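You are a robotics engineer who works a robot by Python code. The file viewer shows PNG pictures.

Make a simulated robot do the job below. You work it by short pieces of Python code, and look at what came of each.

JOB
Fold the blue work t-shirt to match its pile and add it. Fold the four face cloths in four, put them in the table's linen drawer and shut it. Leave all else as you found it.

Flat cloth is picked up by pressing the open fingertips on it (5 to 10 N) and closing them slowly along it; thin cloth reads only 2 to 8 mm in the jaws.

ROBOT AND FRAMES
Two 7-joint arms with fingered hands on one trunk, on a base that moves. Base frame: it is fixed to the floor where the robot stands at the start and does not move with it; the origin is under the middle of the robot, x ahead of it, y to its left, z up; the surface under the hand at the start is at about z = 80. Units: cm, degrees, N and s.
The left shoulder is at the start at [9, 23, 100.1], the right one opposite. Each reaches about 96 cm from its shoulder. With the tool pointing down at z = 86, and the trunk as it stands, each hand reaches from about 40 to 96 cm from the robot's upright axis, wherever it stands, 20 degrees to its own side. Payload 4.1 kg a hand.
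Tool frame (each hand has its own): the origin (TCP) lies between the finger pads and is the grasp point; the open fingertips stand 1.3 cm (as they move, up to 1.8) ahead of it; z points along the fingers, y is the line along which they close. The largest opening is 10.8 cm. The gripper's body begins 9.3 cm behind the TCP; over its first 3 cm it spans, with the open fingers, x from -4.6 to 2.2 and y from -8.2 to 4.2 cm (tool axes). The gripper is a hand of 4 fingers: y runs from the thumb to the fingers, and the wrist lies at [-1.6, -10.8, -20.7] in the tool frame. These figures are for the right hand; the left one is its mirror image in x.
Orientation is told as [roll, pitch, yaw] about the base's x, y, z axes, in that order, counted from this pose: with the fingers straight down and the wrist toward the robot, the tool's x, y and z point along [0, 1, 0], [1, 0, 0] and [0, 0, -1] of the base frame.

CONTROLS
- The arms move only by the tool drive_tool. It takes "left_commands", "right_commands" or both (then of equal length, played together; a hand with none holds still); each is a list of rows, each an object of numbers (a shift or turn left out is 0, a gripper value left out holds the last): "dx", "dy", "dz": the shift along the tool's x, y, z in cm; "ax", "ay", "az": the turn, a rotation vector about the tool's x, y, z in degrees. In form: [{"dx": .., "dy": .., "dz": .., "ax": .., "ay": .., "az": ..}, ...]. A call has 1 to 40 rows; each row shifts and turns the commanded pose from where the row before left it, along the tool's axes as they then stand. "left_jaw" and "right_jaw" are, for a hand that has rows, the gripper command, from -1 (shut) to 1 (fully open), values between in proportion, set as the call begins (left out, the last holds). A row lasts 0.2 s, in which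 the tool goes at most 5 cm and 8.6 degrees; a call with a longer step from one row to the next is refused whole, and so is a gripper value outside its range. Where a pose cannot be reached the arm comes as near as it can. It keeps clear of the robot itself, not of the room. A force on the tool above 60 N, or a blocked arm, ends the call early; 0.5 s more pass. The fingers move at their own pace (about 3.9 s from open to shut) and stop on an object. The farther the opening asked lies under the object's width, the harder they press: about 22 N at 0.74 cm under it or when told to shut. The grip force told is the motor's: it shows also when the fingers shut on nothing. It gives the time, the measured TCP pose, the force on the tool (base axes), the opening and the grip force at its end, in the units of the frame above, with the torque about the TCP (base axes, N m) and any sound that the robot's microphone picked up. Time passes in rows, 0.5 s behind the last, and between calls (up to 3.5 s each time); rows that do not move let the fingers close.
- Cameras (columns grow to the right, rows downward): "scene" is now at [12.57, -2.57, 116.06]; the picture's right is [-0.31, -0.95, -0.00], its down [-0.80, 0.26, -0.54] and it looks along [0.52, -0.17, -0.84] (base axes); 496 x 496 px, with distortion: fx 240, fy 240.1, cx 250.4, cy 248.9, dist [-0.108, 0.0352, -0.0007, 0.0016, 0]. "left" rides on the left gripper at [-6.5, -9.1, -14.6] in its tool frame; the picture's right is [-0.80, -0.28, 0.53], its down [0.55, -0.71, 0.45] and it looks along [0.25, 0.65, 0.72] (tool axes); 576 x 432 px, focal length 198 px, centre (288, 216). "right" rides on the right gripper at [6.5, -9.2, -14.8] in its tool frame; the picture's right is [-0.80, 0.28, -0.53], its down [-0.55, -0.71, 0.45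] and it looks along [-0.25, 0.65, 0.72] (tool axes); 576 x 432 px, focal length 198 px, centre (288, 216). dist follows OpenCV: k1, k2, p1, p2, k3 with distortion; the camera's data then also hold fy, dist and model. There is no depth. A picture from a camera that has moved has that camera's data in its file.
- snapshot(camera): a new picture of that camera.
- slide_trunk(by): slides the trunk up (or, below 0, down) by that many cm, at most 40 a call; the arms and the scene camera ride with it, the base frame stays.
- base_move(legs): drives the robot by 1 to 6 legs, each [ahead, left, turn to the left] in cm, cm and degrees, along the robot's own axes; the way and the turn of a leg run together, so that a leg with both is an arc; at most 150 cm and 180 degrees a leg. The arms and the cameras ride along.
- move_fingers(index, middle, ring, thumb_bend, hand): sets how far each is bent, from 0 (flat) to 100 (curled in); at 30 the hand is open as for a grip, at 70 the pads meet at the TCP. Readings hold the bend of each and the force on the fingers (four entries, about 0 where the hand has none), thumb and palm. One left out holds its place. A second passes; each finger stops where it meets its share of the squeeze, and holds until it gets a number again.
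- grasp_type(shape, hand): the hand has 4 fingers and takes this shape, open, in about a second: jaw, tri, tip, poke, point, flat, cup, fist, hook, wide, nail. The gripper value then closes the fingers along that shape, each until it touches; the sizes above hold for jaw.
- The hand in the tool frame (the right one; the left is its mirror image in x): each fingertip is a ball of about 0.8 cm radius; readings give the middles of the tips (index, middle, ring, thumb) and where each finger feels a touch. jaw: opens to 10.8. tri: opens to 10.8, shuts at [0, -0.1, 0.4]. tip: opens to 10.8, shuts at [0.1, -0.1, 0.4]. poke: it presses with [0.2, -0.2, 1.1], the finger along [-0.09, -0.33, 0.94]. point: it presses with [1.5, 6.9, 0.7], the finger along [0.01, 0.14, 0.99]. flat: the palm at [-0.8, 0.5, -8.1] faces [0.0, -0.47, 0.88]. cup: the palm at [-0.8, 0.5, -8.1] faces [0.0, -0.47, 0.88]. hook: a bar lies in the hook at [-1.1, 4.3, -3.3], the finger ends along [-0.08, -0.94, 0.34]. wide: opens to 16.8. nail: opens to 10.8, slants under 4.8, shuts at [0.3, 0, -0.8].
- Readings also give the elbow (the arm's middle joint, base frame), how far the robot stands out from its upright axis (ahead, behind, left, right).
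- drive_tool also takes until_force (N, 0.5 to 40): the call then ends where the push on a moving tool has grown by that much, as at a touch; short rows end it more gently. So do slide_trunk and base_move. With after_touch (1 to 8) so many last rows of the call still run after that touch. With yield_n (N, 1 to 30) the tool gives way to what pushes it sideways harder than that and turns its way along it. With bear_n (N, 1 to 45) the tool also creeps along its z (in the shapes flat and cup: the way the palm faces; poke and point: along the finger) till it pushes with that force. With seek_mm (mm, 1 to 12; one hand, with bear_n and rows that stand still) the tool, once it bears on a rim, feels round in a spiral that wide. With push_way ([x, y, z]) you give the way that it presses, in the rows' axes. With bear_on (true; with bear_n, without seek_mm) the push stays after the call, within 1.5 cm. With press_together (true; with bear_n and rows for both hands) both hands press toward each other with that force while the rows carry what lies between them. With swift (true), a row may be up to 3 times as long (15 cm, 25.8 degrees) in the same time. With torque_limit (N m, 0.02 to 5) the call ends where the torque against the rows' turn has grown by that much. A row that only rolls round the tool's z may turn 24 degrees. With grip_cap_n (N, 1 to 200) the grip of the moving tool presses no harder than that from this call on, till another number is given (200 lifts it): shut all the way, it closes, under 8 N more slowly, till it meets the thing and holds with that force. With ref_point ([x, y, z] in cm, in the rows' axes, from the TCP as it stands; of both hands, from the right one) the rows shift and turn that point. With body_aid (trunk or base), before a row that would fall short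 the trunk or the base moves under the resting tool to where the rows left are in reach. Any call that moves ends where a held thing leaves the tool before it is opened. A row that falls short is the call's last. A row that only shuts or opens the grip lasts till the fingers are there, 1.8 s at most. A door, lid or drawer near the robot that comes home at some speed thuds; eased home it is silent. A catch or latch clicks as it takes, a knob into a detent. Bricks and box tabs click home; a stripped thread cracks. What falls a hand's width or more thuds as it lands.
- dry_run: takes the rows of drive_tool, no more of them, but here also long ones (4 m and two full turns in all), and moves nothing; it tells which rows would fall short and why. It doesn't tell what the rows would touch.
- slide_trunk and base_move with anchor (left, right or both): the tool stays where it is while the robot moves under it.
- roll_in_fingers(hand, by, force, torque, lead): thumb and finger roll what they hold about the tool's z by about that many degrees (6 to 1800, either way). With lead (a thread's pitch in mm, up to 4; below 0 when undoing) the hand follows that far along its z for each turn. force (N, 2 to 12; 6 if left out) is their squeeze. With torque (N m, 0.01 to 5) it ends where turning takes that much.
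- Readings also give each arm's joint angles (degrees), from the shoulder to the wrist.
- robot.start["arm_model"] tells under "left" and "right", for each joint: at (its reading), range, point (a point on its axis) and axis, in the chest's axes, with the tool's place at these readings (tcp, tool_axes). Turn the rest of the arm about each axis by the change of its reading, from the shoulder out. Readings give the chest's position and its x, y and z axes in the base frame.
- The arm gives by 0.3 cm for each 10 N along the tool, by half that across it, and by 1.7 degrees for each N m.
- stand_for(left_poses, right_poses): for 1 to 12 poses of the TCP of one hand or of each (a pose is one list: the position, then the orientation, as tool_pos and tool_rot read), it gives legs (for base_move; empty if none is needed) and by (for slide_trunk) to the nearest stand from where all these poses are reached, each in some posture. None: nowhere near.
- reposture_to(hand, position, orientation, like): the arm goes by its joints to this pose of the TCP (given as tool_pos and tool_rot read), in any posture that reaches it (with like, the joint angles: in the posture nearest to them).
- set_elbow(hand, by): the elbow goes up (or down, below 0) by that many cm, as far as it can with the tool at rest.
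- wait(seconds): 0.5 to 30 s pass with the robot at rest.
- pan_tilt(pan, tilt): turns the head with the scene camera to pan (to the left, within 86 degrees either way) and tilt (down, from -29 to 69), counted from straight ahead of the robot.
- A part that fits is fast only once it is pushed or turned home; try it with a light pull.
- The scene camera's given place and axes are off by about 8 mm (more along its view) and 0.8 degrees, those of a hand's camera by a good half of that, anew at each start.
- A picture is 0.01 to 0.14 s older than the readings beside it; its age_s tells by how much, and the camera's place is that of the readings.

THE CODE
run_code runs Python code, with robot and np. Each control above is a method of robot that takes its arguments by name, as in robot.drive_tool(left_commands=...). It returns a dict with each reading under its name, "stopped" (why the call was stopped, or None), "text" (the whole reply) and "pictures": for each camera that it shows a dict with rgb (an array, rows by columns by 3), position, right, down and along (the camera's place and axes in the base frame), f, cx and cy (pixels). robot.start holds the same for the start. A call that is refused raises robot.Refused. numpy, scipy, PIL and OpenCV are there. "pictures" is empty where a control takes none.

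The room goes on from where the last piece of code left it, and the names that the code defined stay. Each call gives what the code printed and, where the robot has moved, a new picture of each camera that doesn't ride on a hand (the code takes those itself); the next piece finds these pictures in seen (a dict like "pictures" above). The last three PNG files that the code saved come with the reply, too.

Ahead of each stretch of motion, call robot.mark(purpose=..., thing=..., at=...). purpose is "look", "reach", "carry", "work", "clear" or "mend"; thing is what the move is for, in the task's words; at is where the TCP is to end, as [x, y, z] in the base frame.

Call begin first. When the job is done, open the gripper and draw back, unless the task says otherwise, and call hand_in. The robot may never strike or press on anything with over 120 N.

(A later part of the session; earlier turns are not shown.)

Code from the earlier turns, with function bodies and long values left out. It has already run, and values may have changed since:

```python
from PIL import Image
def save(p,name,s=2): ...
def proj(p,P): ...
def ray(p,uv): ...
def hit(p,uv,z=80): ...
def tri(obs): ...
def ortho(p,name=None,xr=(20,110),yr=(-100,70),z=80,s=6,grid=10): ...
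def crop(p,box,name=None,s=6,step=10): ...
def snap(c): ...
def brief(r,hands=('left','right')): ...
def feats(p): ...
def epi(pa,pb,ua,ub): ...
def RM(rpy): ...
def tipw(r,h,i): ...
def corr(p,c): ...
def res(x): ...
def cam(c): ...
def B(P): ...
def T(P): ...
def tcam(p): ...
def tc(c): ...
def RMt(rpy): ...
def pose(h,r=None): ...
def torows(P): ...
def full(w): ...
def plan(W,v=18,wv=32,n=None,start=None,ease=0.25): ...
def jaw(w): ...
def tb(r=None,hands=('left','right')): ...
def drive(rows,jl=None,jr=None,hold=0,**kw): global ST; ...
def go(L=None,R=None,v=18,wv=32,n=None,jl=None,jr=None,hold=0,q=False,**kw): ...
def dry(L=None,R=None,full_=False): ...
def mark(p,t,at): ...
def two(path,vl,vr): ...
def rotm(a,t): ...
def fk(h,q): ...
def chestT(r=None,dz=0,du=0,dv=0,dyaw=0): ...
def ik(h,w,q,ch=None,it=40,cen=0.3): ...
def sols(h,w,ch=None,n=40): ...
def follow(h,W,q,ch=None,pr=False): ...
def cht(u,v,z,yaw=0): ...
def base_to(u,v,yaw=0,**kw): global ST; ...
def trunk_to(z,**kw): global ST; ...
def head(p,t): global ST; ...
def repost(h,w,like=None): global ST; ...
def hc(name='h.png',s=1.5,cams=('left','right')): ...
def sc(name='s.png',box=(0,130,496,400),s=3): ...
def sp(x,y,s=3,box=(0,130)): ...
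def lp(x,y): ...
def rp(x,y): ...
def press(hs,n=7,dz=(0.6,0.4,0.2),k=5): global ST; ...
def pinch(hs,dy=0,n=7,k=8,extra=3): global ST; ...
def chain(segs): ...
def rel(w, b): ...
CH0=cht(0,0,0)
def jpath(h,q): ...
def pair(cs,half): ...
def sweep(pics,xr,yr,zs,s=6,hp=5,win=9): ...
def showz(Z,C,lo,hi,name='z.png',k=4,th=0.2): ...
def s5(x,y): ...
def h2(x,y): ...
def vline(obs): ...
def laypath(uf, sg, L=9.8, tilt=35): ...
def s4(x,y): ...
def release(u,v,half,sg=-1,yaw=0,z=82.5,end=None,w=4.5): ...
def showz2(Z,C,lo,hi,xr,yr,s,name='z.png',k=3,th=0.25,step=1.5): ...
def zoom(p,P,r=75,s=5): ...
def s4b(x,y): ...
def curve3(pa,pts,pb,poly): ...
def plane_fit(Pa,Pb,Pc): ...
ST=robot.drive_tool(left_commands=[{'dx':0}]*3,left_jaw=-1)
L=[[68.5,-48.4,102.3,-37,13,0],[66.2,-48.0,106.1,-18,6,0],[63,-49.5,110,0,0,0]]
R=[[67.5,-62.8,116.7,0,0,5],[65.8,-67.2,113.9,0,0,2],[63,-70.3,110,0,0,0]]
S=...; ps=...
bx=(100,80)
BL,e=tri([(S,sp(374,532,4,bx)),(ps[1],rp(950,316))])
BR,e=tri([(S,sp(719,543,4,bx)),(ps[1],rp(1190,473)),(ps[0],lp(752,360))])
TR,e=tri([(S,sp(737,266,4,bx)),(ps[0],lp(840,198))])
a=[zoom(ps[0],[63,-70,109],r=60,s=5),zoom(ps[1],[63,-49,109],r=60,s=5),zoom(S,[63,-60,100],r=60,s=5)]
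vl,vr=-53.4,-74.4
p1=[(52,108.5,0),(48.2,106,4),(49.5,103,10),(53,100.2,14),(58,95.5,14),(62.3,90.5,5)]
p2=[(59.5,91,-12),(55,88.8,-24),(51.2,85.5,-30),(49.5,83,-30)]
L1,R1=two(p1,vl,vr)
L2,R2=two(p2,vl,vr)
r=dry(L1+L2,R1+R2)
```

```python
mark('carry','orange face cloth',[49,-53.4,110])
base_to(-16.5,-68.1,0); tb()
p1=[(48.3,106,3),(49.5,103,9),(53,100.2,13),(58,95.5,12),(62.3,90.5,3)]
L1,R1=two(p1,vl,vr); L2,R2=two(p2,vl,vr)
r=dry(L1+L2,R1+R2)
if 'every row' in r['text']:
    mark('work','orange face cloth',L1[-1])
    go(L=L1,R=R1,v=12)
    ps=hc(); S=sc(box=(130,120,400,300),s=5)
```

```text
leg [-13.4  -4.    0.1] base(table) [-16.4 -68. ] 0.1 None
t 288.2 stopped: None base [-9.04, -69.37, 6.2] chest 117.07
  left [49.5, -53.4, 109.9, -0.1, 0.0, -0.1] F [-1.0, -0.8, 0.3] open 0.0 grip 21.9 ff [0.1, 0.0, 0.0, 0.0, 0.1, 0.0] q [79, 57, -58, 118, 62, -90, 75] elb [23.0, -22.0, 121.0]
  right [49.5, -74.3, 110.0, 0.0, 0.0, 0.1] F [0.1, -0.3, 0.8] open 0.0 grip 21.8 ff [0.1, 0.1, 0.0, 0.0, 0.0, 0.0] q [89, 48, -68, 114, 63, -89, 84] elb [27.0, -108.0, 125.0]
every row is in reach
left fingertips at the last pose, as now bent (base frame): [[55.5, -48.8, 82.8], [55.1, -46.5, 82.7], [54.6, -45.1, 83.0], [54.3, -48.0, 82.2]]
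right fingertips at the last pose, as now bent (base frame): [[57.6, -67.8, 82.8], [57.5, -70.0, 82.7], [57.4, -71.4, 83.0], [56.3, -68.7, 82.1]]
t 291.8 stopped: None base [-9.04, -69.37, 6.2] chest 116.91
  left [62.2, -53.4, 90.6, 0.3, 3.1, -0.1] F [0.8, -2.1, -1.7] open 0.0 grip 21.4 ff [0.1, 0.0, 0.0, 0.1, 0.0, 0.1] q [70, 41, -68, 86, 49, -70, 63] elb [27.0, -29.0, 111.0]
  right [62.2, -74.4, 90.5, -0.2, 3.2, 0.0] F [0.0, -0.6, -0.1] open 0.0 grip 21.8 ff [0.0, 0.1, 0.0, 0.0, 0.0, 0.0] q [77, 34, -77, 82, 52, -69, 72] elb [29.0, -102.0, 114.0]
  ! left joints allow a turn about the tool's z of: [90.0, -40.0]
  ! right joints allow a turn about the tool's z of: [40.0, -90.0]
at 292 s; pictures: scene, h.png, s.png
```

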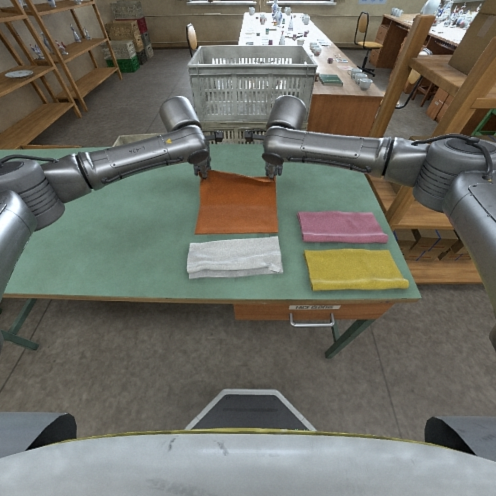

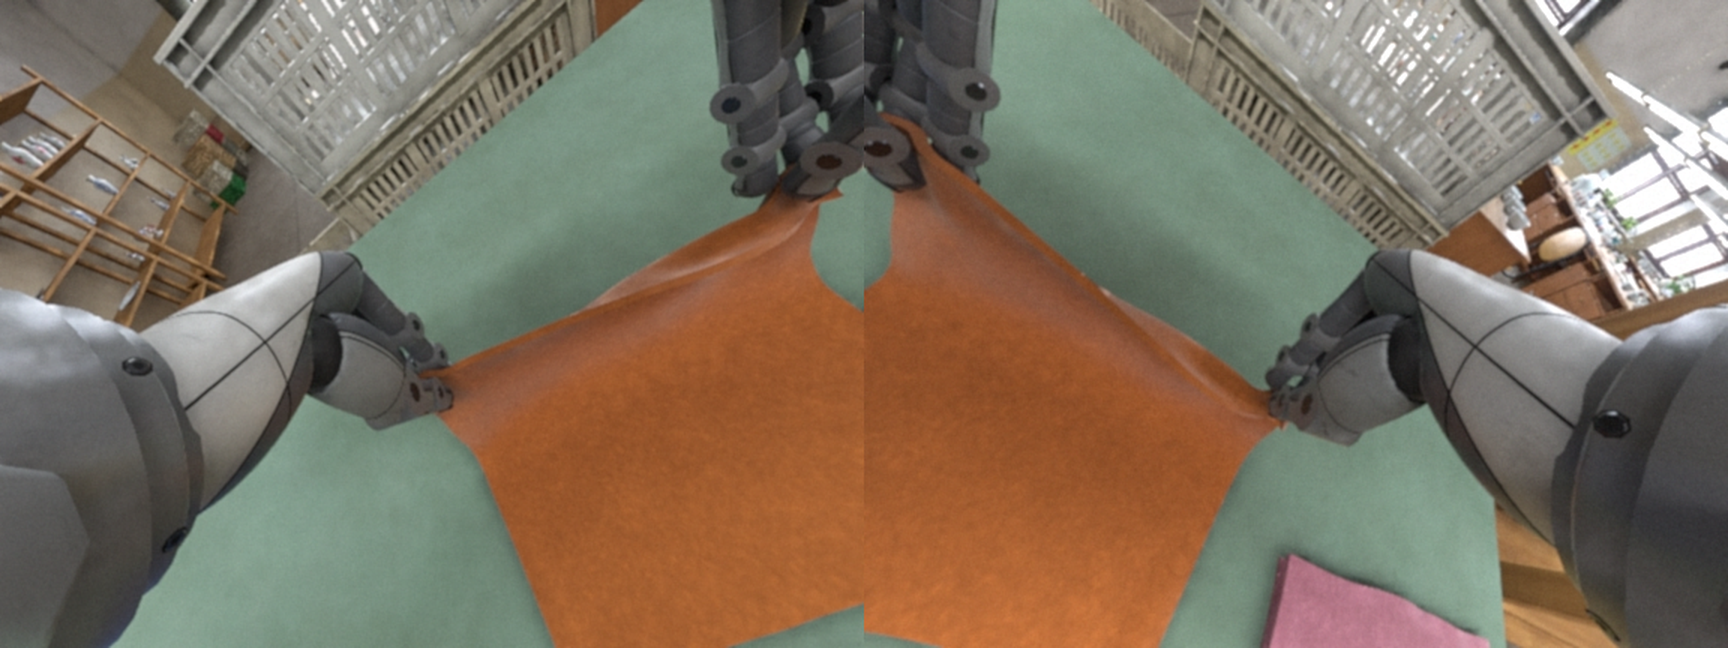

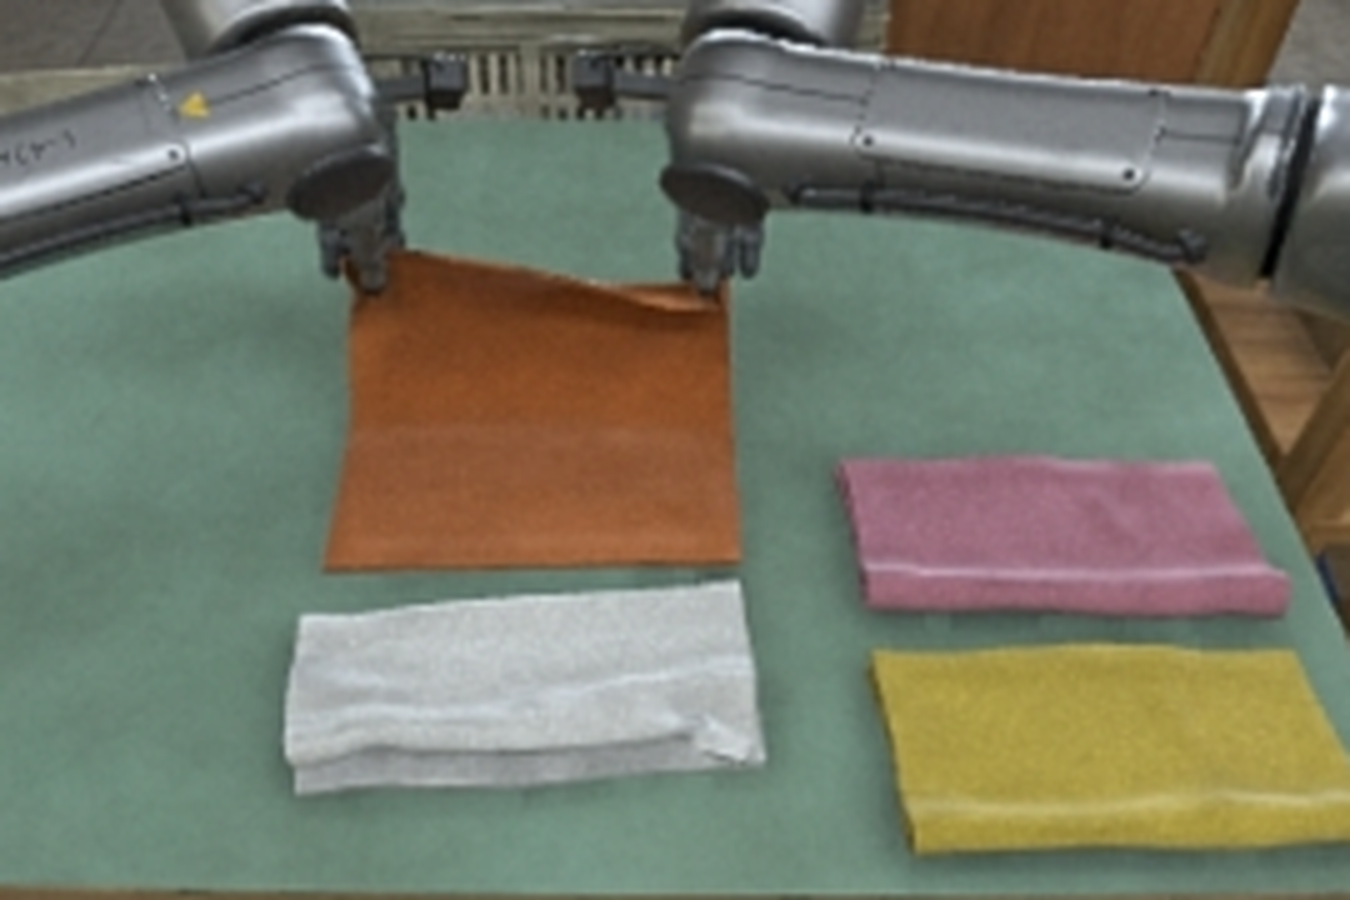

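```python
bx=(130,120)
for pt in ((326,571),(741,562),(300,617),(738,582),(345,470),(735,470)): print(pt,hit(S,[sp(*pt,5,bx)],80.4))
print(hit(ps[0],[lp(553,645),lp(510,530),lp(700,646),lp(860,605),lp(860,308)],80.4))
print(hit(ps[1],[rp(1162,645),rp(1215,515),rp(866,633),rp(950,645)],80.4))
```

```text
(326, 571) [[ 45.44 -51.03  80.4 ]]
(741, 562) [[ 46.34 -76.4   80.4 ]]
(300, 617) [[ 41.82 -50.01  80.4 ]]
(738, 582) [[ 44.72 -76.11  80.4 ]]
(345, 470) [[ 54.23 -50.95  80.4 ]]
(735, 470) [[ 54.37 -76.53  80.4 ]]
[[ 47.54 -50.58  80.4 ]
 [ 53.78 -50.79  80.4 ]
 [ 45.99 -58.34  80.4 ]
 [ 45.97 -65.65  80.4 ]
 [ 57.03 -76.84  80.4 ]]
[[ 48.24 -76.89  80.4 ]
 [ 55.27 -76.7   80.4 ]
 [ 45.95 -63.69  80.4 ]
 [ 46.21 -66.91  80.4 ]]
at 292 s; pictures: none, as the robot has not moved
```

```python
p2=[(59,90.8,-12),(54,88.8,-24),(50.2,85.6,-30),(47.9,82.9,-30)]
L2=[[u,-53.0,z,0,p,1] for u,z,p in p2]; R2=[[u+0.8,-74.7,z,0,p,1] for u,z,p in p2]
mark('work','orange face cloth',L2[-1])
go(L=L2,R=R2,v=10,wv=25)
ps=hc(); S=sc(box=(150,150,350,290),s=6)
```

```text
t 294.9 stopped: None base [-9.04, -69.37, 6.2] chest 117.04
  left [47.9, -53.1, 82.8, -0.4, -30.2, 1.5] F [1.2, -1.2, -1.9] open 0.0 grip 21.8 ff [0.0, 0.1, 0.0, 0.0, 0.0, 0.0] q [41, 48, -75, 114, -18, -74, 96] elb [15.0, -21.0, 98.0]
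  right [48.7, -74.7, 82.9, 0.2, -30.3, 0.9] F [1.7, 0.8, 1.4] open 0.0 grip 22.0 ff [0.0, 0.0, 0.0, 0.0, 0.0, 0.0] q [54, 40, -88, 110, -14, -80, 105] elb [22.0, -109.0, 101.0]
  ! left joints allow a turn about the tool's z of: [360.0, -50.0]
  ! right joints allow a turn about the tool's z of: [60.0, -270.0]
at 295 s; pictures: scene, h.png, s.png
```

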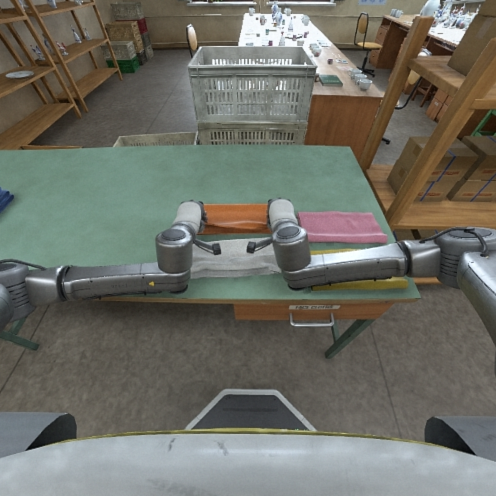

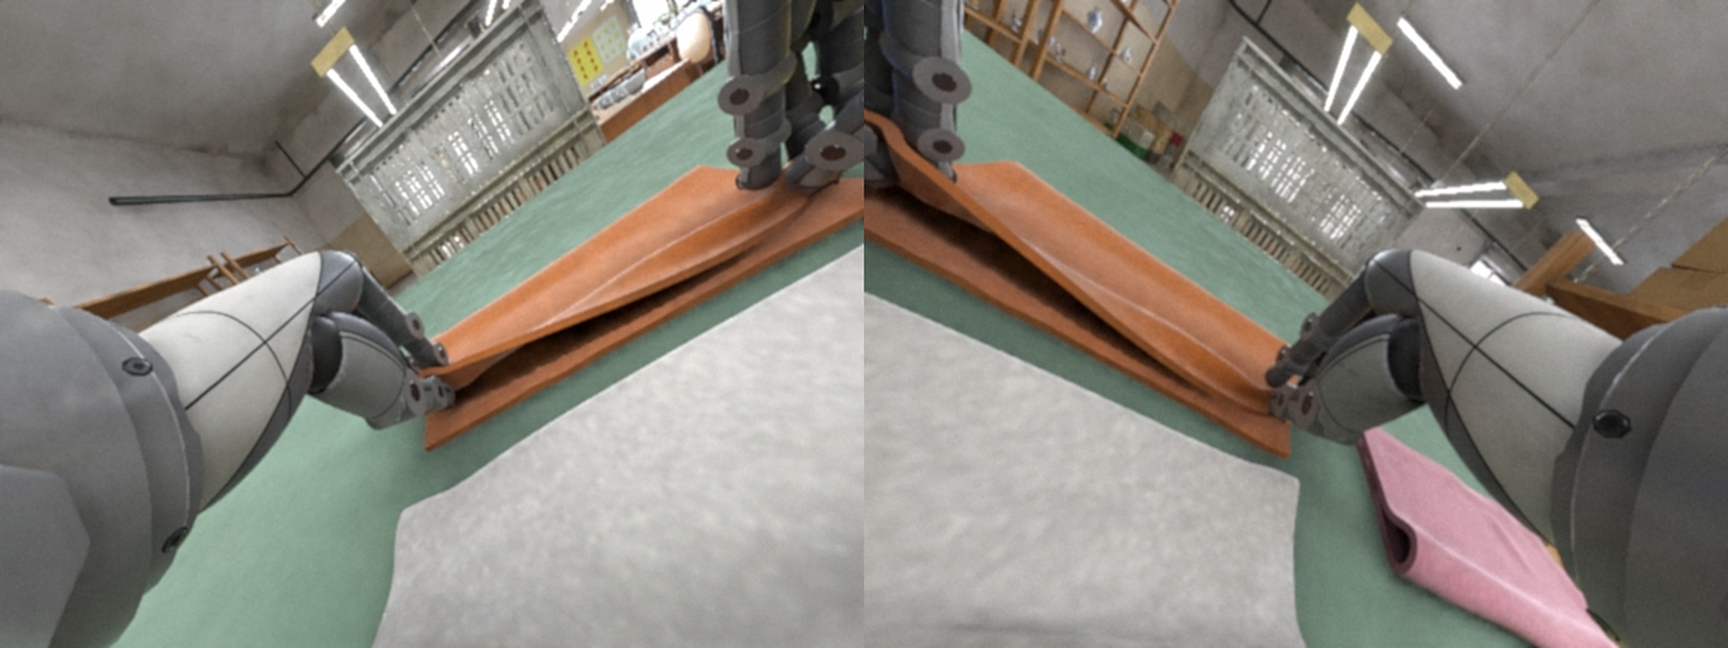

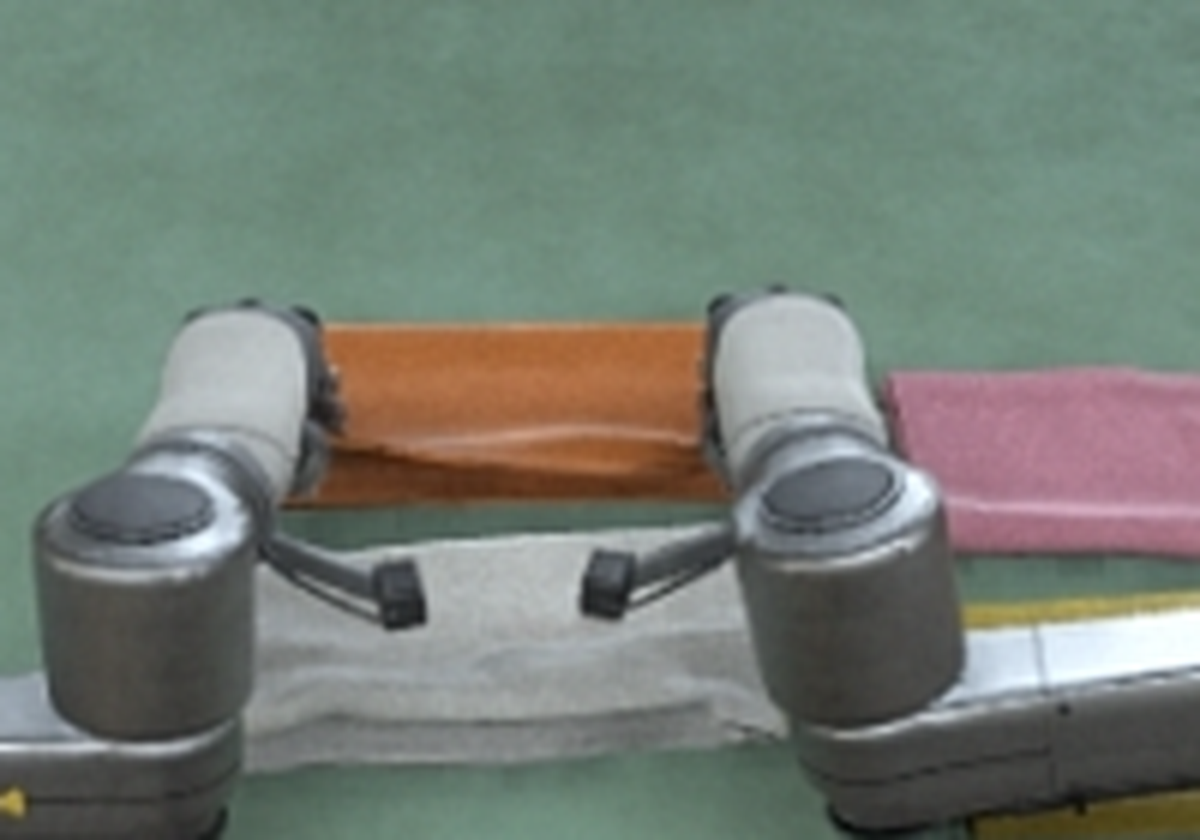

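```python
bx=(150,150)
print('fold',hit(S,[sp(340,323,6,bx),sp(700,322,6,bx)],82))
print('bottom',hit(ps[0],[lp(426,450),lp(600,355),lp(860,220)],80.2),hit(ps[1],[rp(1288,457),rp(866,243)],80.2))
print('foldR',tri([(ps[0],lp(698,166)),(ps[1],rp(1295,372))]))
print('top edge mid',tri([(ps[0],lp(640,296)),(ps[1],rp(1090,305))]))
a=[crop(ps[0],(456,70,576,190),s=5),crop(ps[0],(250,200,370,320),s=5),crop(ps[1],(190,200,310,320),s=5)]
Image.fromarray(np.hstack(a)).save('z.png')
```

```text
fold [[ 57.54 -53.25  82.  ]
 [ 57.7  -73.19  82.  ]]
bottom [[ 45.78 -50.61  80.2 ]
 [ 46.14 -62.33  80.2 ]
 [ 46.11 -74.    80.2 ]] [[ 46.51 -76.73  80.2 ]
 [ 45.27 -56.09  80.2 ]]
foldR (array([ 57.48, -77.01,  81.01]), [array([9.5, 4.6]), array([ 1.8, -7.7])])
top edge mid (array([ 44.09, -64.52,  83.7 ]), [array([-1.4, -1.6]), array([-1.4,  1.8])])
at 295 s; pictures: z.png
```

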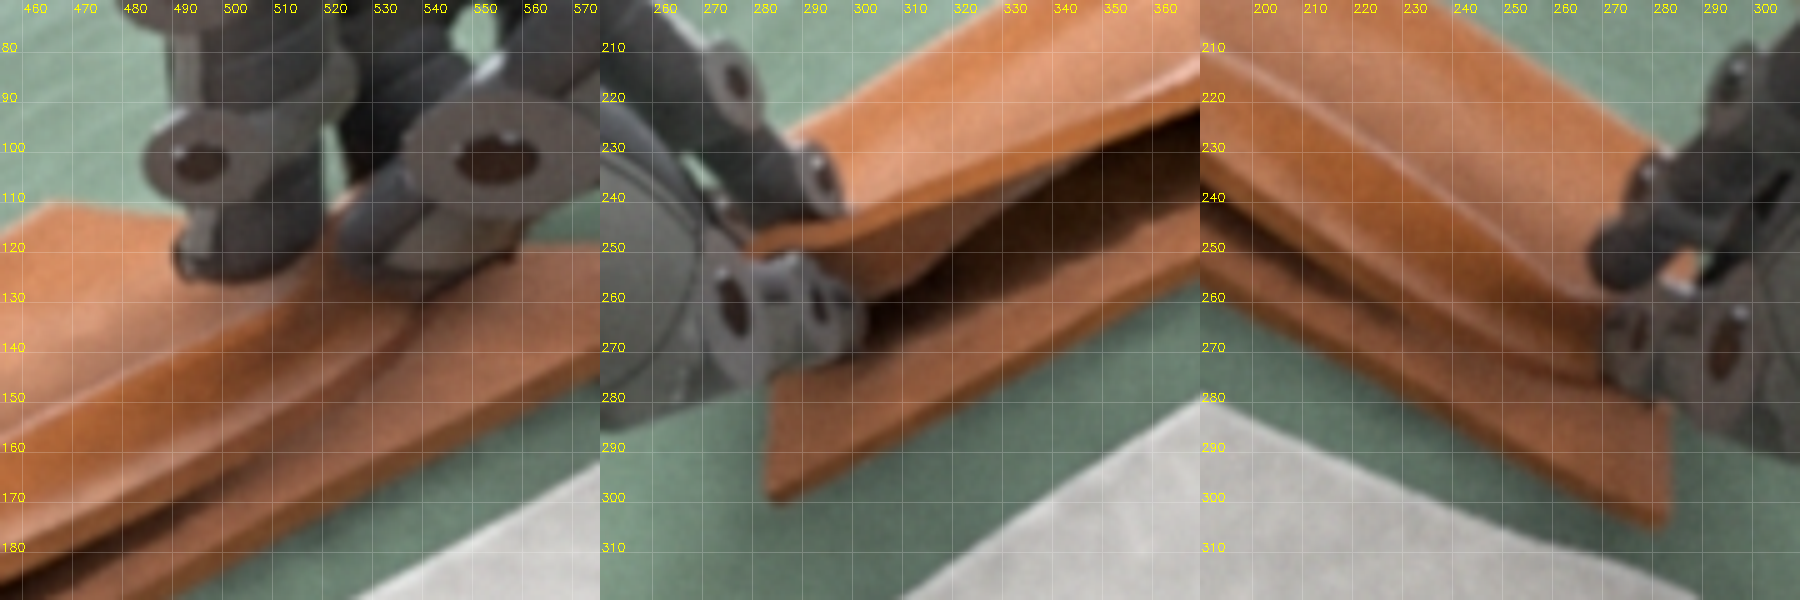

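```python
qL=np.array(ST['left_joint angles']); qR=np.array(ST['right_joint angles'])
ch=chestT(); print(ch[0], CH0 if 'CH0' in globals() else None)
p,R_,a,pts=fk('right',qR); print(np.round(pts,1), np.linalg.norm(pts[3]-pts[1]),np.linalg.norm(pts[5]-pts[3]))
for bu,bv,cz in ((-24,-68,117),(-24,-64,117),(-24,-68,108),(-28,-66,112)):
    c=cht(bu+0.45,bv,cz)
    print('stand',bu,bv,cz)
    W=[pose('right')+[bu+16.4,0,0,0,0,0],[36,-80,92,0,-35,0],[17,-85.6,84,0,-50,0],[14,-85.6,73,0,-55,0],[21,-85.6,69.7,0,-55,0],[10,-85.6,69.7,0,-55,0],[-2,-85.6,69.7,0,-55,0]]
    print(follow('right',W,qR,c,pr=True))
```

```text
[-16.1444076  -68.16035727 117.04      ] (array([0., 0., 0.]), array([[1., 0., 0.],
       [0., 1., 0.],
       [0., 0., 1.]]))
[[  6.7 -16.4   0.1]
 [  8.5 -23.5   1. ]
 [ 17.1 -29.5  -3.7]
 [ 38.2 -41.  -15.8]
 [ 41.4 -31.6 -20.6]
 [ 45.   -8.5 -21.4]
 [ 50.1  -8.4 -23.5]] 38.41440969595549 33.64861026227509
stand -24 -68 117
    [41.14669345850699, -74.71305158312269, 82.91, 0.20000000000000087, -30.299999999999986, 0.900000000000001] [52, 39, -86, 110, -14, -79, 103] 0.0 [14.0, -109.0, 100.0]
    [36.0, -80.0, 92.0, 0.0, -35.0, 0.0] [48, 49, -79, 129, -17, -88, 95] 0.0 [11.0, -115.0, 102.0]
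    [17.0, -85.6, 84.0, 0.0, -50.0, 0.0] [9, 52, -80, 130, -72, -83, 100] 0.0 [-11.0, -120.0, 92.0]
    [14.0, -85.6, 73.0, 0.0, -55.0, 0.0] [-1, 46, -76, 107, -88, -78, 119] 0.0 [-17.0, -117.0, 88.0]
    [21.0, -85.6, 69.7, 0.0, -55.0, 0.0] [3, 42, -70, 97, -86, -70, 124] 0.0 [-14.0, -115.0, 87.0]
    [10.0, -85.6, 69.7, 0.0, -55.0, 0.0] [-9, 43, -71, 102, -97, -75, 124] 0.0 [-22.0, -116.0, 87.0]
    [-2.0, -85.6, 69.7, 0.0, -55.0, 0.0] [-21, 44, -74, 101, -109, -81, 127] 0.0 [-30.0, -115.0, 90.0]
(11, np.float64(0.0))
stand -24 -64 117
    [41.14669345850699, -74.71305158312269, 82.91, 0.20000000000000087, -30.299999999999986, 0.900000000000001] [51, 45, -86, 112, -15, -76, 104] 0.0 [12.0, -109.0, 101.0]
    [36.0, -80.0, 92.0, 0.0, -35.0, 0.0] [47, 56, -79, 131, -18, -83, 98] 0.0 [8.0, -114.0, 104.0]
    [17.0, -85.6, 84.0, 0.0, -50.0, 0.0] [8, 60, -80, 131, -72, -81, 107] 0.0 [-12.0, -119.0, 96.0]
    [14.0, -85.6, 73.0, 0.0, -55.0, 0.0] [-1, 52, -76, 108, -88, -78, 124] 0.0 [-17.0, -116.0, 91.0]
    [21.0, -85.6, 69.7, 0.0, -55.0, 0.0] [2, 47, -70, 98, -86, -70, 128] 0.0 [-14.0, -114.0, 89.0]
    [10.0, -85.6, 69.7, 0.0, -55.0, 0.0] [-9, 48, -71, 102, -96, -76, 129] 0.0 [-22.0, -114.0, 90.0]
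    [-2.0, -85.6, 69.7, 0.0, -55.0, 0.0] [-22, 49, -73, 102, -108, -82, 132] 0.0 [-29.0, -114.0, 92.0]
(9, np.float64(0.0))
stand -24 -68 108
    [41.14669345850699, -74.71305158312269, 82.91, 0.20000000000000087, -30.299999999999986, 0.900000000000001] [59, 43, -81, 120, -5, -85, 98] 0.0 [16.0, -110.0, 96.0]
    [36.0, -80.0, 92.0, 0.0, -35.0, 0.0] [58, 52, -75, 137, -5, -95, 93] 0.0 [13.0, -115.0, 99.0]
    [17.0, -85.6, 84.0, 0.0, -50.0, 0.0] [11, 52, -77, 144, -66, -87, 85] 0.7 [-9.0, -120.0, 83.0]
    [14.0, -85.6, 73.0, 0.0, -55.0, 0.0] [-2, 50, -73, 124, -85, -77, 106] 0.0 [-17.0, -119.0, 81.0]
    [21.0, -85.6, 69.7, 0.0, -55.0, 0.0] [1, 46, -66, 114, -80, -69, 110] 0.0 [-15.0, -117.0, 79.0]
    [10.0, -85.6, 69.7, 0.0, -55.0, 0.0] [-12, 48, -69, 119, -93, -73, 111] 0.0 [-23.0, -118.0, 81.0]
    [-2.0, -85.6, 69.7, 0.0, -55.0, 0.0] [-24, 49, -74, 119, -109, -79, 116] 0.0 [-31.0, -118.0, 84.0]
(0, np.float64(2.0))
stand -28 -66 112
    [37.14669345850699, -74.71305158312269, 82.91, 0.20000000000000087, -30.299999999999986, 0.900000000000001] [55, 44, -83, 117, -10, -81, 100] 0.0 [10.0, -109.0, 98.0]
    [36.0, -80.0, 92.0, 0.0, -35.0, 0.0] [55, 54, -76, 129, -8, -84, 96] 0.0 [8.0, -115.0, 102.0]
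    [17.0, -85.6, 84.0, 0.0, -50.0, 0.0] [16, 58, -79, 136, -62, -84, 99] 0.0 [-11.0, -120.0, 91.0]
    [14.0, -85.6, 73.0, 0.0, -55.0, 0.0] [4, 51, -75, 115, -81, -77, 115] 0.0 [-18.0, -118.0, 86.0]
    [21.0, -85.6, 69.7, 0.0, -55.0, 0.0] [7, 47, -69, 105, -79, -69, 119] 0.0 [-15.0, -116.0, 84.0]
    [10.0, -85.6, 69.7, 0.0, -55.0, 0.0] [-6, 49, -70, 111, -90, -73, 119] 0.0 [-23.0, -116.0, 85.0]
    [-2.0, -85.6, 69.7, 0.0, -55.0, 0.0] [-19, 50, -72, 112, -104, -78, 122] 0.0 [-32.0, -117.0, 87.0]
(7, np.float64(0.0))
at 295 s; pictures: none, as the robot has not moved
```

```python
L0=pose('left'); R0=pose('right')
def off(P,du,dz,pitch,dv=0): return [P[0]+du,P[1]+dv,P[2]+dz,0,pitch,P[5]]
La=[off(L0,-0.3,0.4,-30),off(L0,-0.9,1.3,-28)]; Ra=[off(R0,-0.3,0.4,-30),off(R0,-0.9,1.3,-28)]
Lb=[off(L0,-0.9,4.5,-24),[48.5,-54.5,91,0,-15,-25],[50.5,-58,91.5,0,-6,-62]]
Rb=[off(R0,-0.9,4.5,-24),[43,-79,92,0,-27,0],[33,-86,93,0,-34,0]]
r=dry(La+Lb,Ra+Rb)
if 'every row' in r['text']:
    mark('clear','orange face cloth',Lb[-1])
    drive(chain([({'left':La,'right':Ra},dict(n=6)),({'left':Lb,'right':Rb},dict(v=15,wv=36))]),jl=5.5,jr=4.5); tb()
    ps=hc(); S=sc(box=(150,150,350,290),s=6)
```

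```text
right hand would fall short: row 5 (row 5: joint 4 at its end (1 is at the shoulder); short by 0.8 cm and 0.0 degrees; the last pose is in reach with the trunk moved by 5.0 cm; with body_aid the robot looks for a place from which the rows are in reach)
left fingertips at the last pose, as now bent (base frame): [[55.8, -53.3, 91.1], [57.6, -51.7, 91.0], [58.6, -50.8, 91.5], [55.8, -51.7, 91.0]]
right fingertips at the last pose, as now bent (base frame): [[42.5, -81.0, 92.8], [42.5, -83.1, 92.7], [42.3, -84.7, 93.0], [41.3, -82.0, 92.2]]
at 295 s; pictures: scene
```

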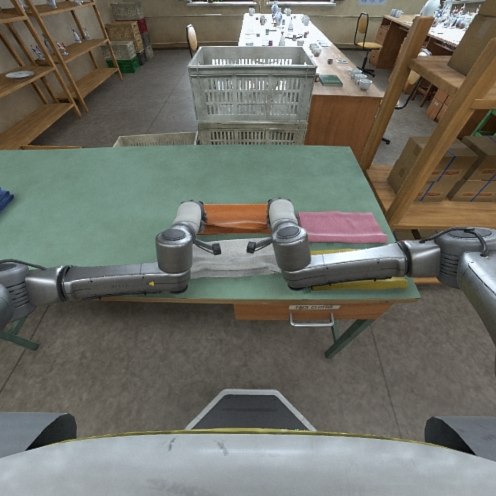

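```python
Rb=[off(R0,-0.9,4.5,-24),[44,-79,89.5,0,-27,0],[38,-85.5,89,0,-32,0]]
r=dry(La+Lb,Ra+Rb)
if 'every row' in r['text']:
    mark('clear','orange face cloth',Lb[-1])
    drive(chain([({'left':La,'right':Ra},dict(n=6)),({'left':Lb,'right':Rb},dict(v=15,wv=36))]),jl=5.5,jr=4.5); tb()
    ps=hc(); S=sc(box=(150,150,350,290),s=6)
```

```text
every row is in reach
left fingertips at the last pose, as now bent (base frame): [[55.8, -53.3, 91.1], [57.6, -51.7, 91.0], [58.6, -50.8, 91.5], [55.8, -51.7, 91.0]]
right fingertips at the last pose, as now bent (base frame): [[47.4, -79.9, 88.7], [47.4, -82.0, 88.6], [47.2, -83.7, 89.0], [46.2, -81.0, 88.2]]
t 299.6 stopped: None base [-9.04, -69.36, 6.2] chest 116.84
  left [50.6, -58.1, 91.6, 0.2, -6.1, -62.0] F [0.5, -1.0, -0.7] open 5.46 grip 0.0 ff [0.0, 0.0, 0.1, 0.0, 0.0, 0.1] q [84, 58, -92, 107, 86, -27, 5] elb [23.0, -22.0, 122.0]
  right [38.0, -85.6, 88.9, 0.2, -32.0, 0.2] F [1.5, -0.4, -0.7] open 4.54 grip 0.1 ff [0.0, 0.1, 0.1, 0.0, 0.1, 0.0] q [47, 60, -89, 137, -22, -87, 104] elb [14.0, -121.0, 105.0]
  ! left joints allow a turn about the tool's z of: [0.0, 0.0]
  ! right joints allow a turn about the tool's z of: [80.0, -280.0]
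at 300 s; pictures: scene, h.png, s.png
```

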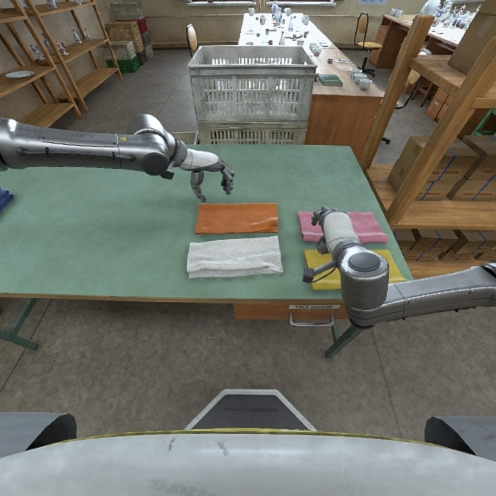

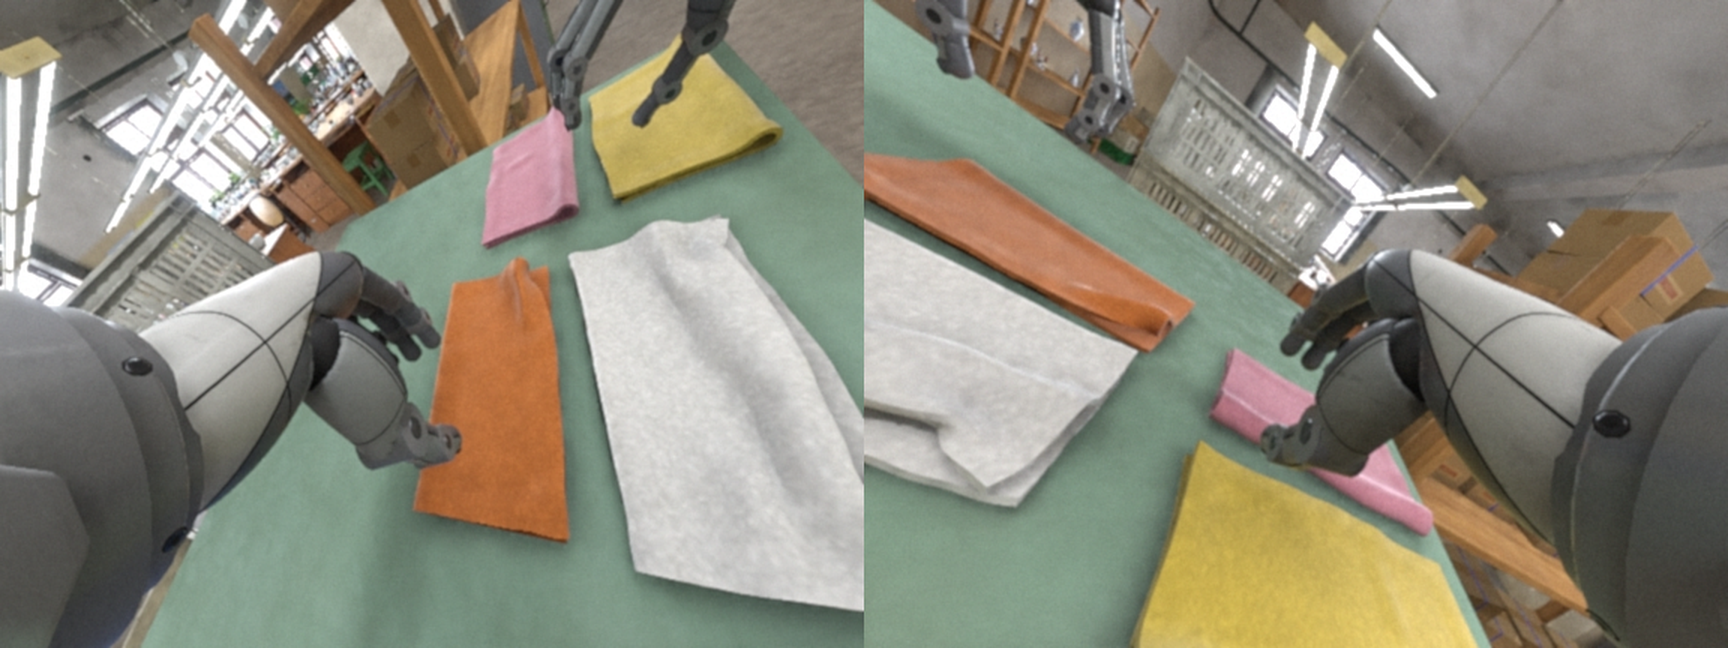

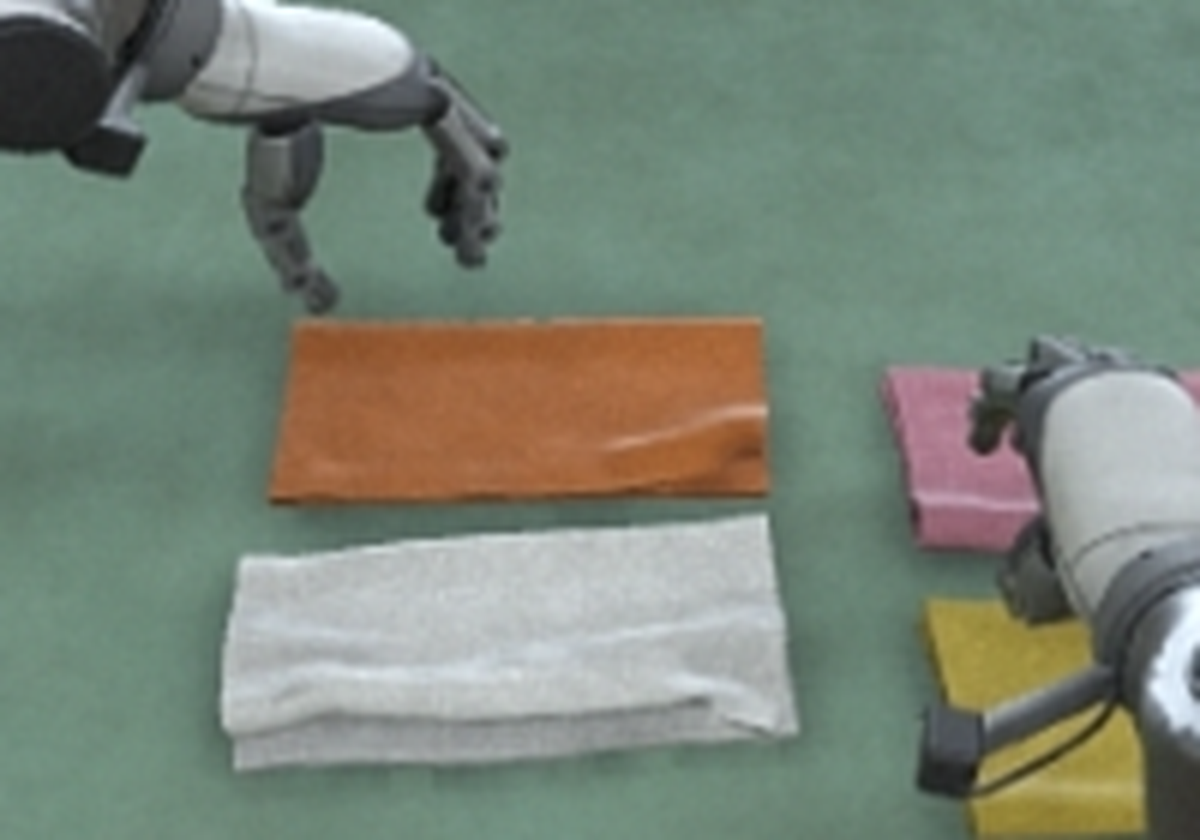

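```python
bx=(150,150)
C=hit(S,[sp(*p,6,bx) for p in ((296,320),(761,317),(768,494),(269,501))],80.8); print(C,C.mean(0))
C2=hit(ps[0],[lp(*p) for p in ((414,511),(454,282),(549,267),(569,541))],80.8); print(C2,C2.mean(0))
W=[[51.7,-62.5,88,0,-3,-82],[52,-63.7,85.3,0,-1.5,-89],[52,-63.7,83.5,0,-1.5,-89]]
r=dry(L=W+[[52,-63.7,81.5,0,-1.5,-89],[52,-63.7,97,0,-1.5,-89]])
print(follow('left',[pose('left')]+W+[[52,-63.7,81.5,0,-1.5,-89],[52,-63.7,97,0,-1.5,-89]],ST['left_joint angles'],pr=True))
```

```text
[[ 58.92 -50.46  80.8 ]
 [ 59.28 -76.78  80.8 ]
 [ 45.9  -76.31  80.8 ]
 [ 45.27 -51.03  80.8 ]] [ 52.3425 -63.645   80.8   ]
[[ 58.51 -50.71  80.8 ]
 [ 58.84 -78.06  80.8 ]
 [ 46.07 -76.07  80.8 ]
 [ 45.27 -51.09  80.8 ]] [ 52.1725 -63.9825  80.8   ]
every row is in reach
left fingertips at the last pose, as now bent (base frame): [[58.0, -61.4, 96.6], [59.9, -61.1, 96.6], [61.7, -61.0, 97.0], [58.3, -54.2, 96.5]]
    [50.55538415099954, -58.07102232047293, 91.57, 0.2000000000000003, -6.09999999999999, -62.0] [82, 58, -90, 106, 87, -28, 5] 0.0 [23.0, -22.0, 121.0]
    [51.7, -62.5, 88.0, 0.0, -3.0, -82.0] [79, 45, -81, 89, 111, -43, -34] 0.0 [27.0, -28.0, 117.0]
    [52.0, -63.7, 85.3, 0.0, -1.5, -89.0] [76, 40, -78, 82, 112, -50, -44] 0.0 [28.0, -31.0, 114.0]
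    [52.0, -63.7, 83.5, 0.0, -1.5, -89.0] [74, 39, -77, 81, 110, -50, -45] 0.0 [28.0, -31.0, 113.0]
    [52.0, -63.7, 81.5, 0.0, -1.5, -89.0] [72, 38, -76, 79, 108, -50, -46] 0.0 [28.0, -31.0, 111.0]
    [52.0, -63.7, 97.0, 0.0, -1.5, -89.0] [82, 44, -69, 86, 112, -59, -37] 0.0 [28.0, -29.0, 119.0]
(38, np.float64(0.0))
at 300 s; pictures: scene
```

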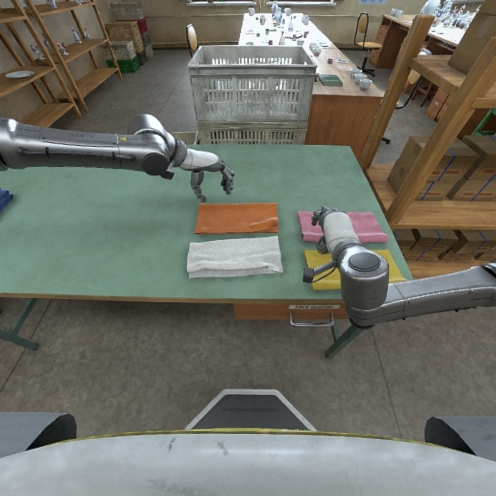

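```python
mark('reach','orange face cloth',[52,-63.7,82])
go(L=W,v=14,q=True)
press(['left'],n=8); tb(hands=('left',))
pinch(['left'],n=8); tb(hands=('left',))
ps=hc(); S=sc(box=(150,150,350,290),s=6)
```

```text
t 303.3 stopped: None base [-9.04, -69.37, 6.2] chest 117.18
  left [51.9, -63.8, 81.8, -0.1, -1.2, -89.1] F [-0.1, 1.7, 5.8] open 5.48 grip 0.1 ff [0.0, 0.0, 0.0, 0.1, 0.0, 0.0] q [74, 38, -80, 80, 112, -47, -47] elb [28.0, -31.0, 113.0]
  ! left joints allow a turn about the tool's z of: [60.0, -20.0]
t 308.4 stopped: None base [-9.04, -69.37, 6.2] chest 117.17
  left [51.9, -63.8, 81.9, 0.1, -1.1, -89.0] F [1.1, 2.5, 8.0] open 0.0 grip 22.1 ff [0.0, 0.0, 0.0, 0.1, 0.1, 0.0] q [74, 39, -80, 80, 112, -47, -46] elb [28.0, -31.0, 113.0]
  ! left joints allow a turn about the tool's z of: [60.0, -20.0]
at 308 s; pictures: scene, h.png, s.png
```

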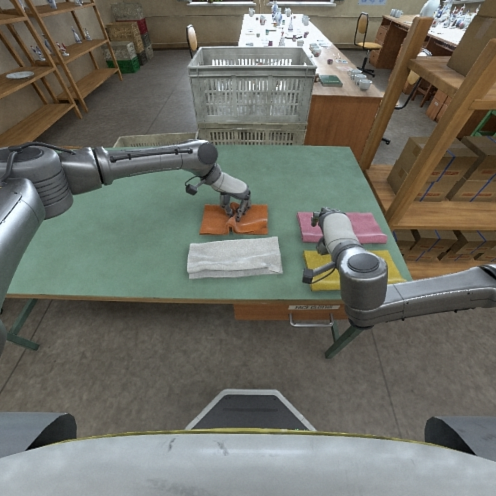

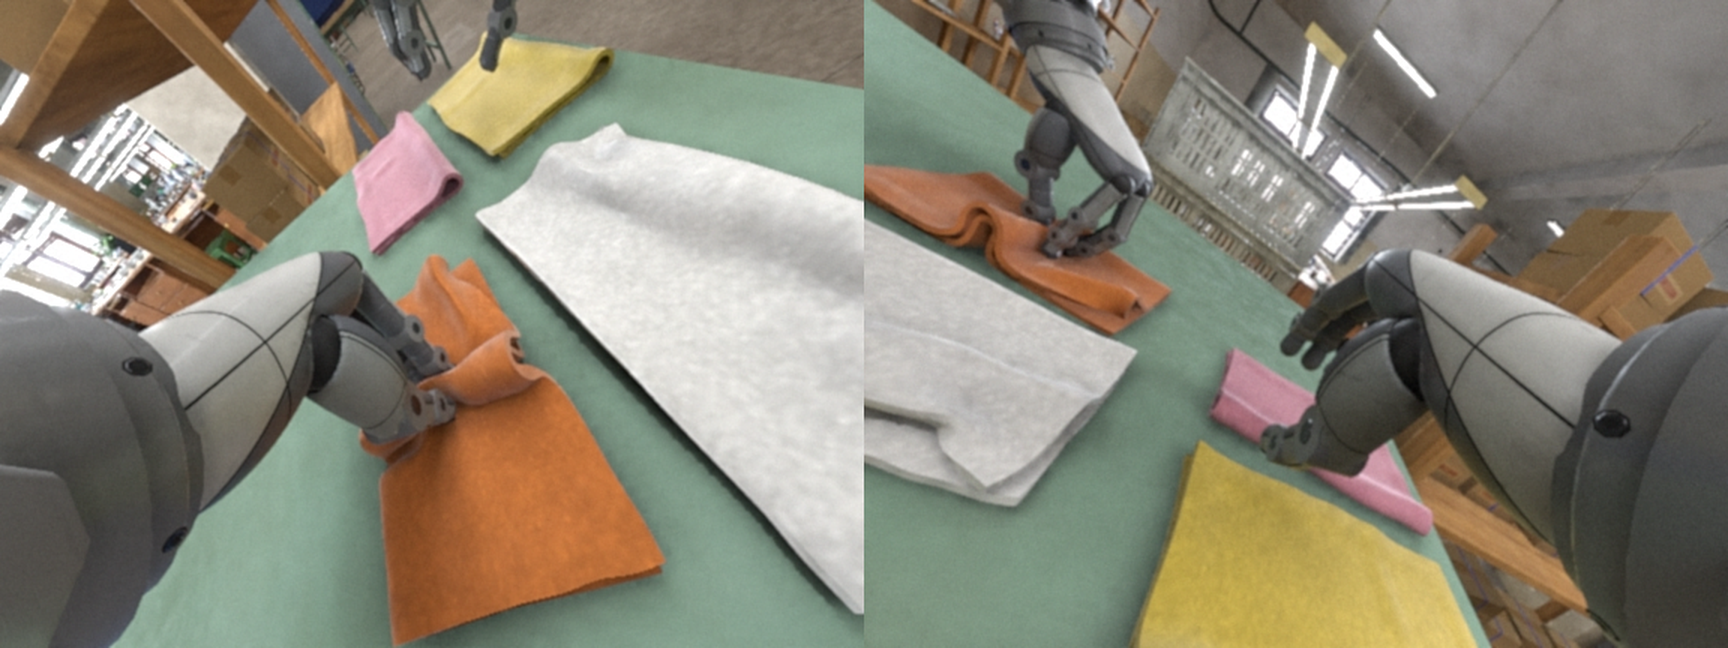

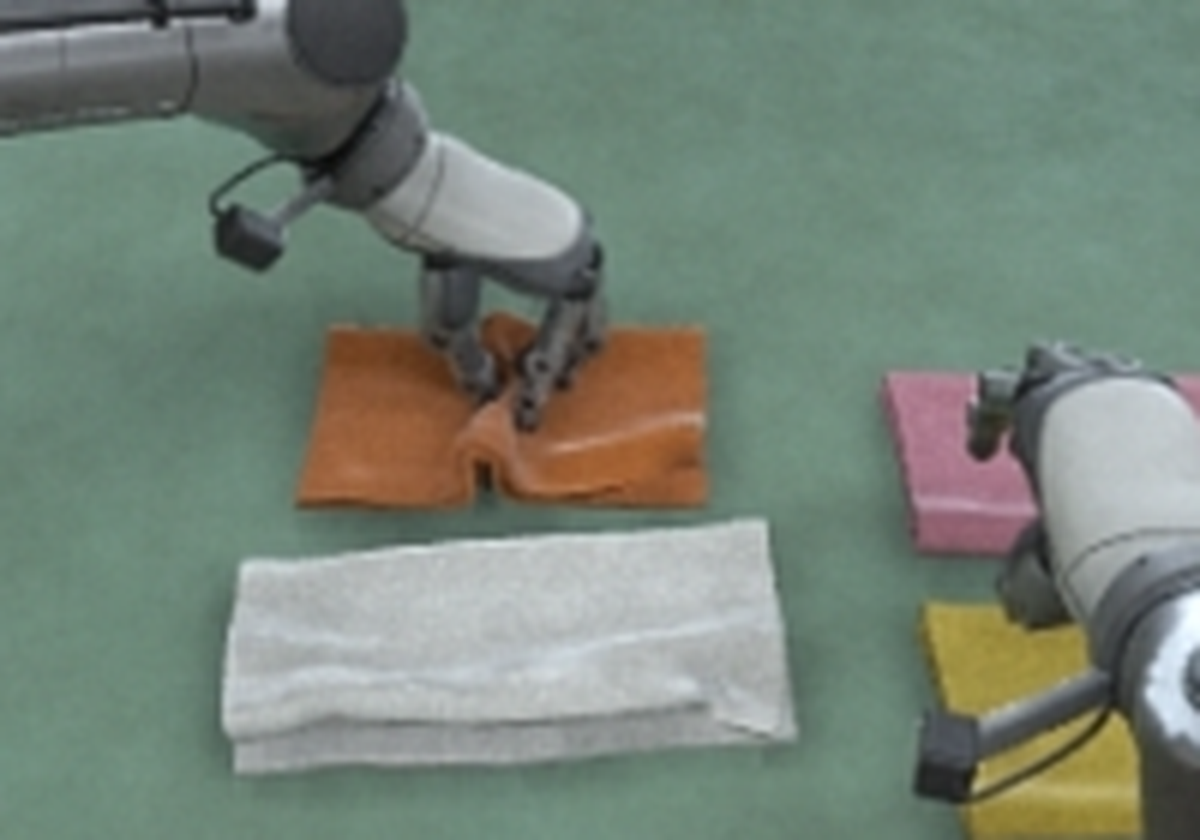

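```python
mark('work','orange face cloth',[50,-63.5,97])
go(L=[[51.9,-63.8,88,0,-1,-89],[51.5,-63.5,94,0,0,-89],[49.5,-63,97,0,0,-89]],v=12,hold=2)
ps=hc(); S=sc(box=(150,120,350,260),s=6)
```

```text
t 310.9 stopped: None base [-9.04, -69.37, 6.2] chest 117.11
  left [49.5, -62.9, 96.7, -0.3, -0.1, -88.9] F [0.7, 0.9, -0.9] open 0.0 grip 22.4 ff [0.0, 0.0, 0.0, 0.0, 0.0, 0.0] q [86, 48, -77, 93, 116, -53, -35] elb [27.0, -28.0, 122.0]
  ! left joints allow a turn about the tool's z of: [140.0, -190.0]
at 313 s; pictures: scene, h.png, s.png
```

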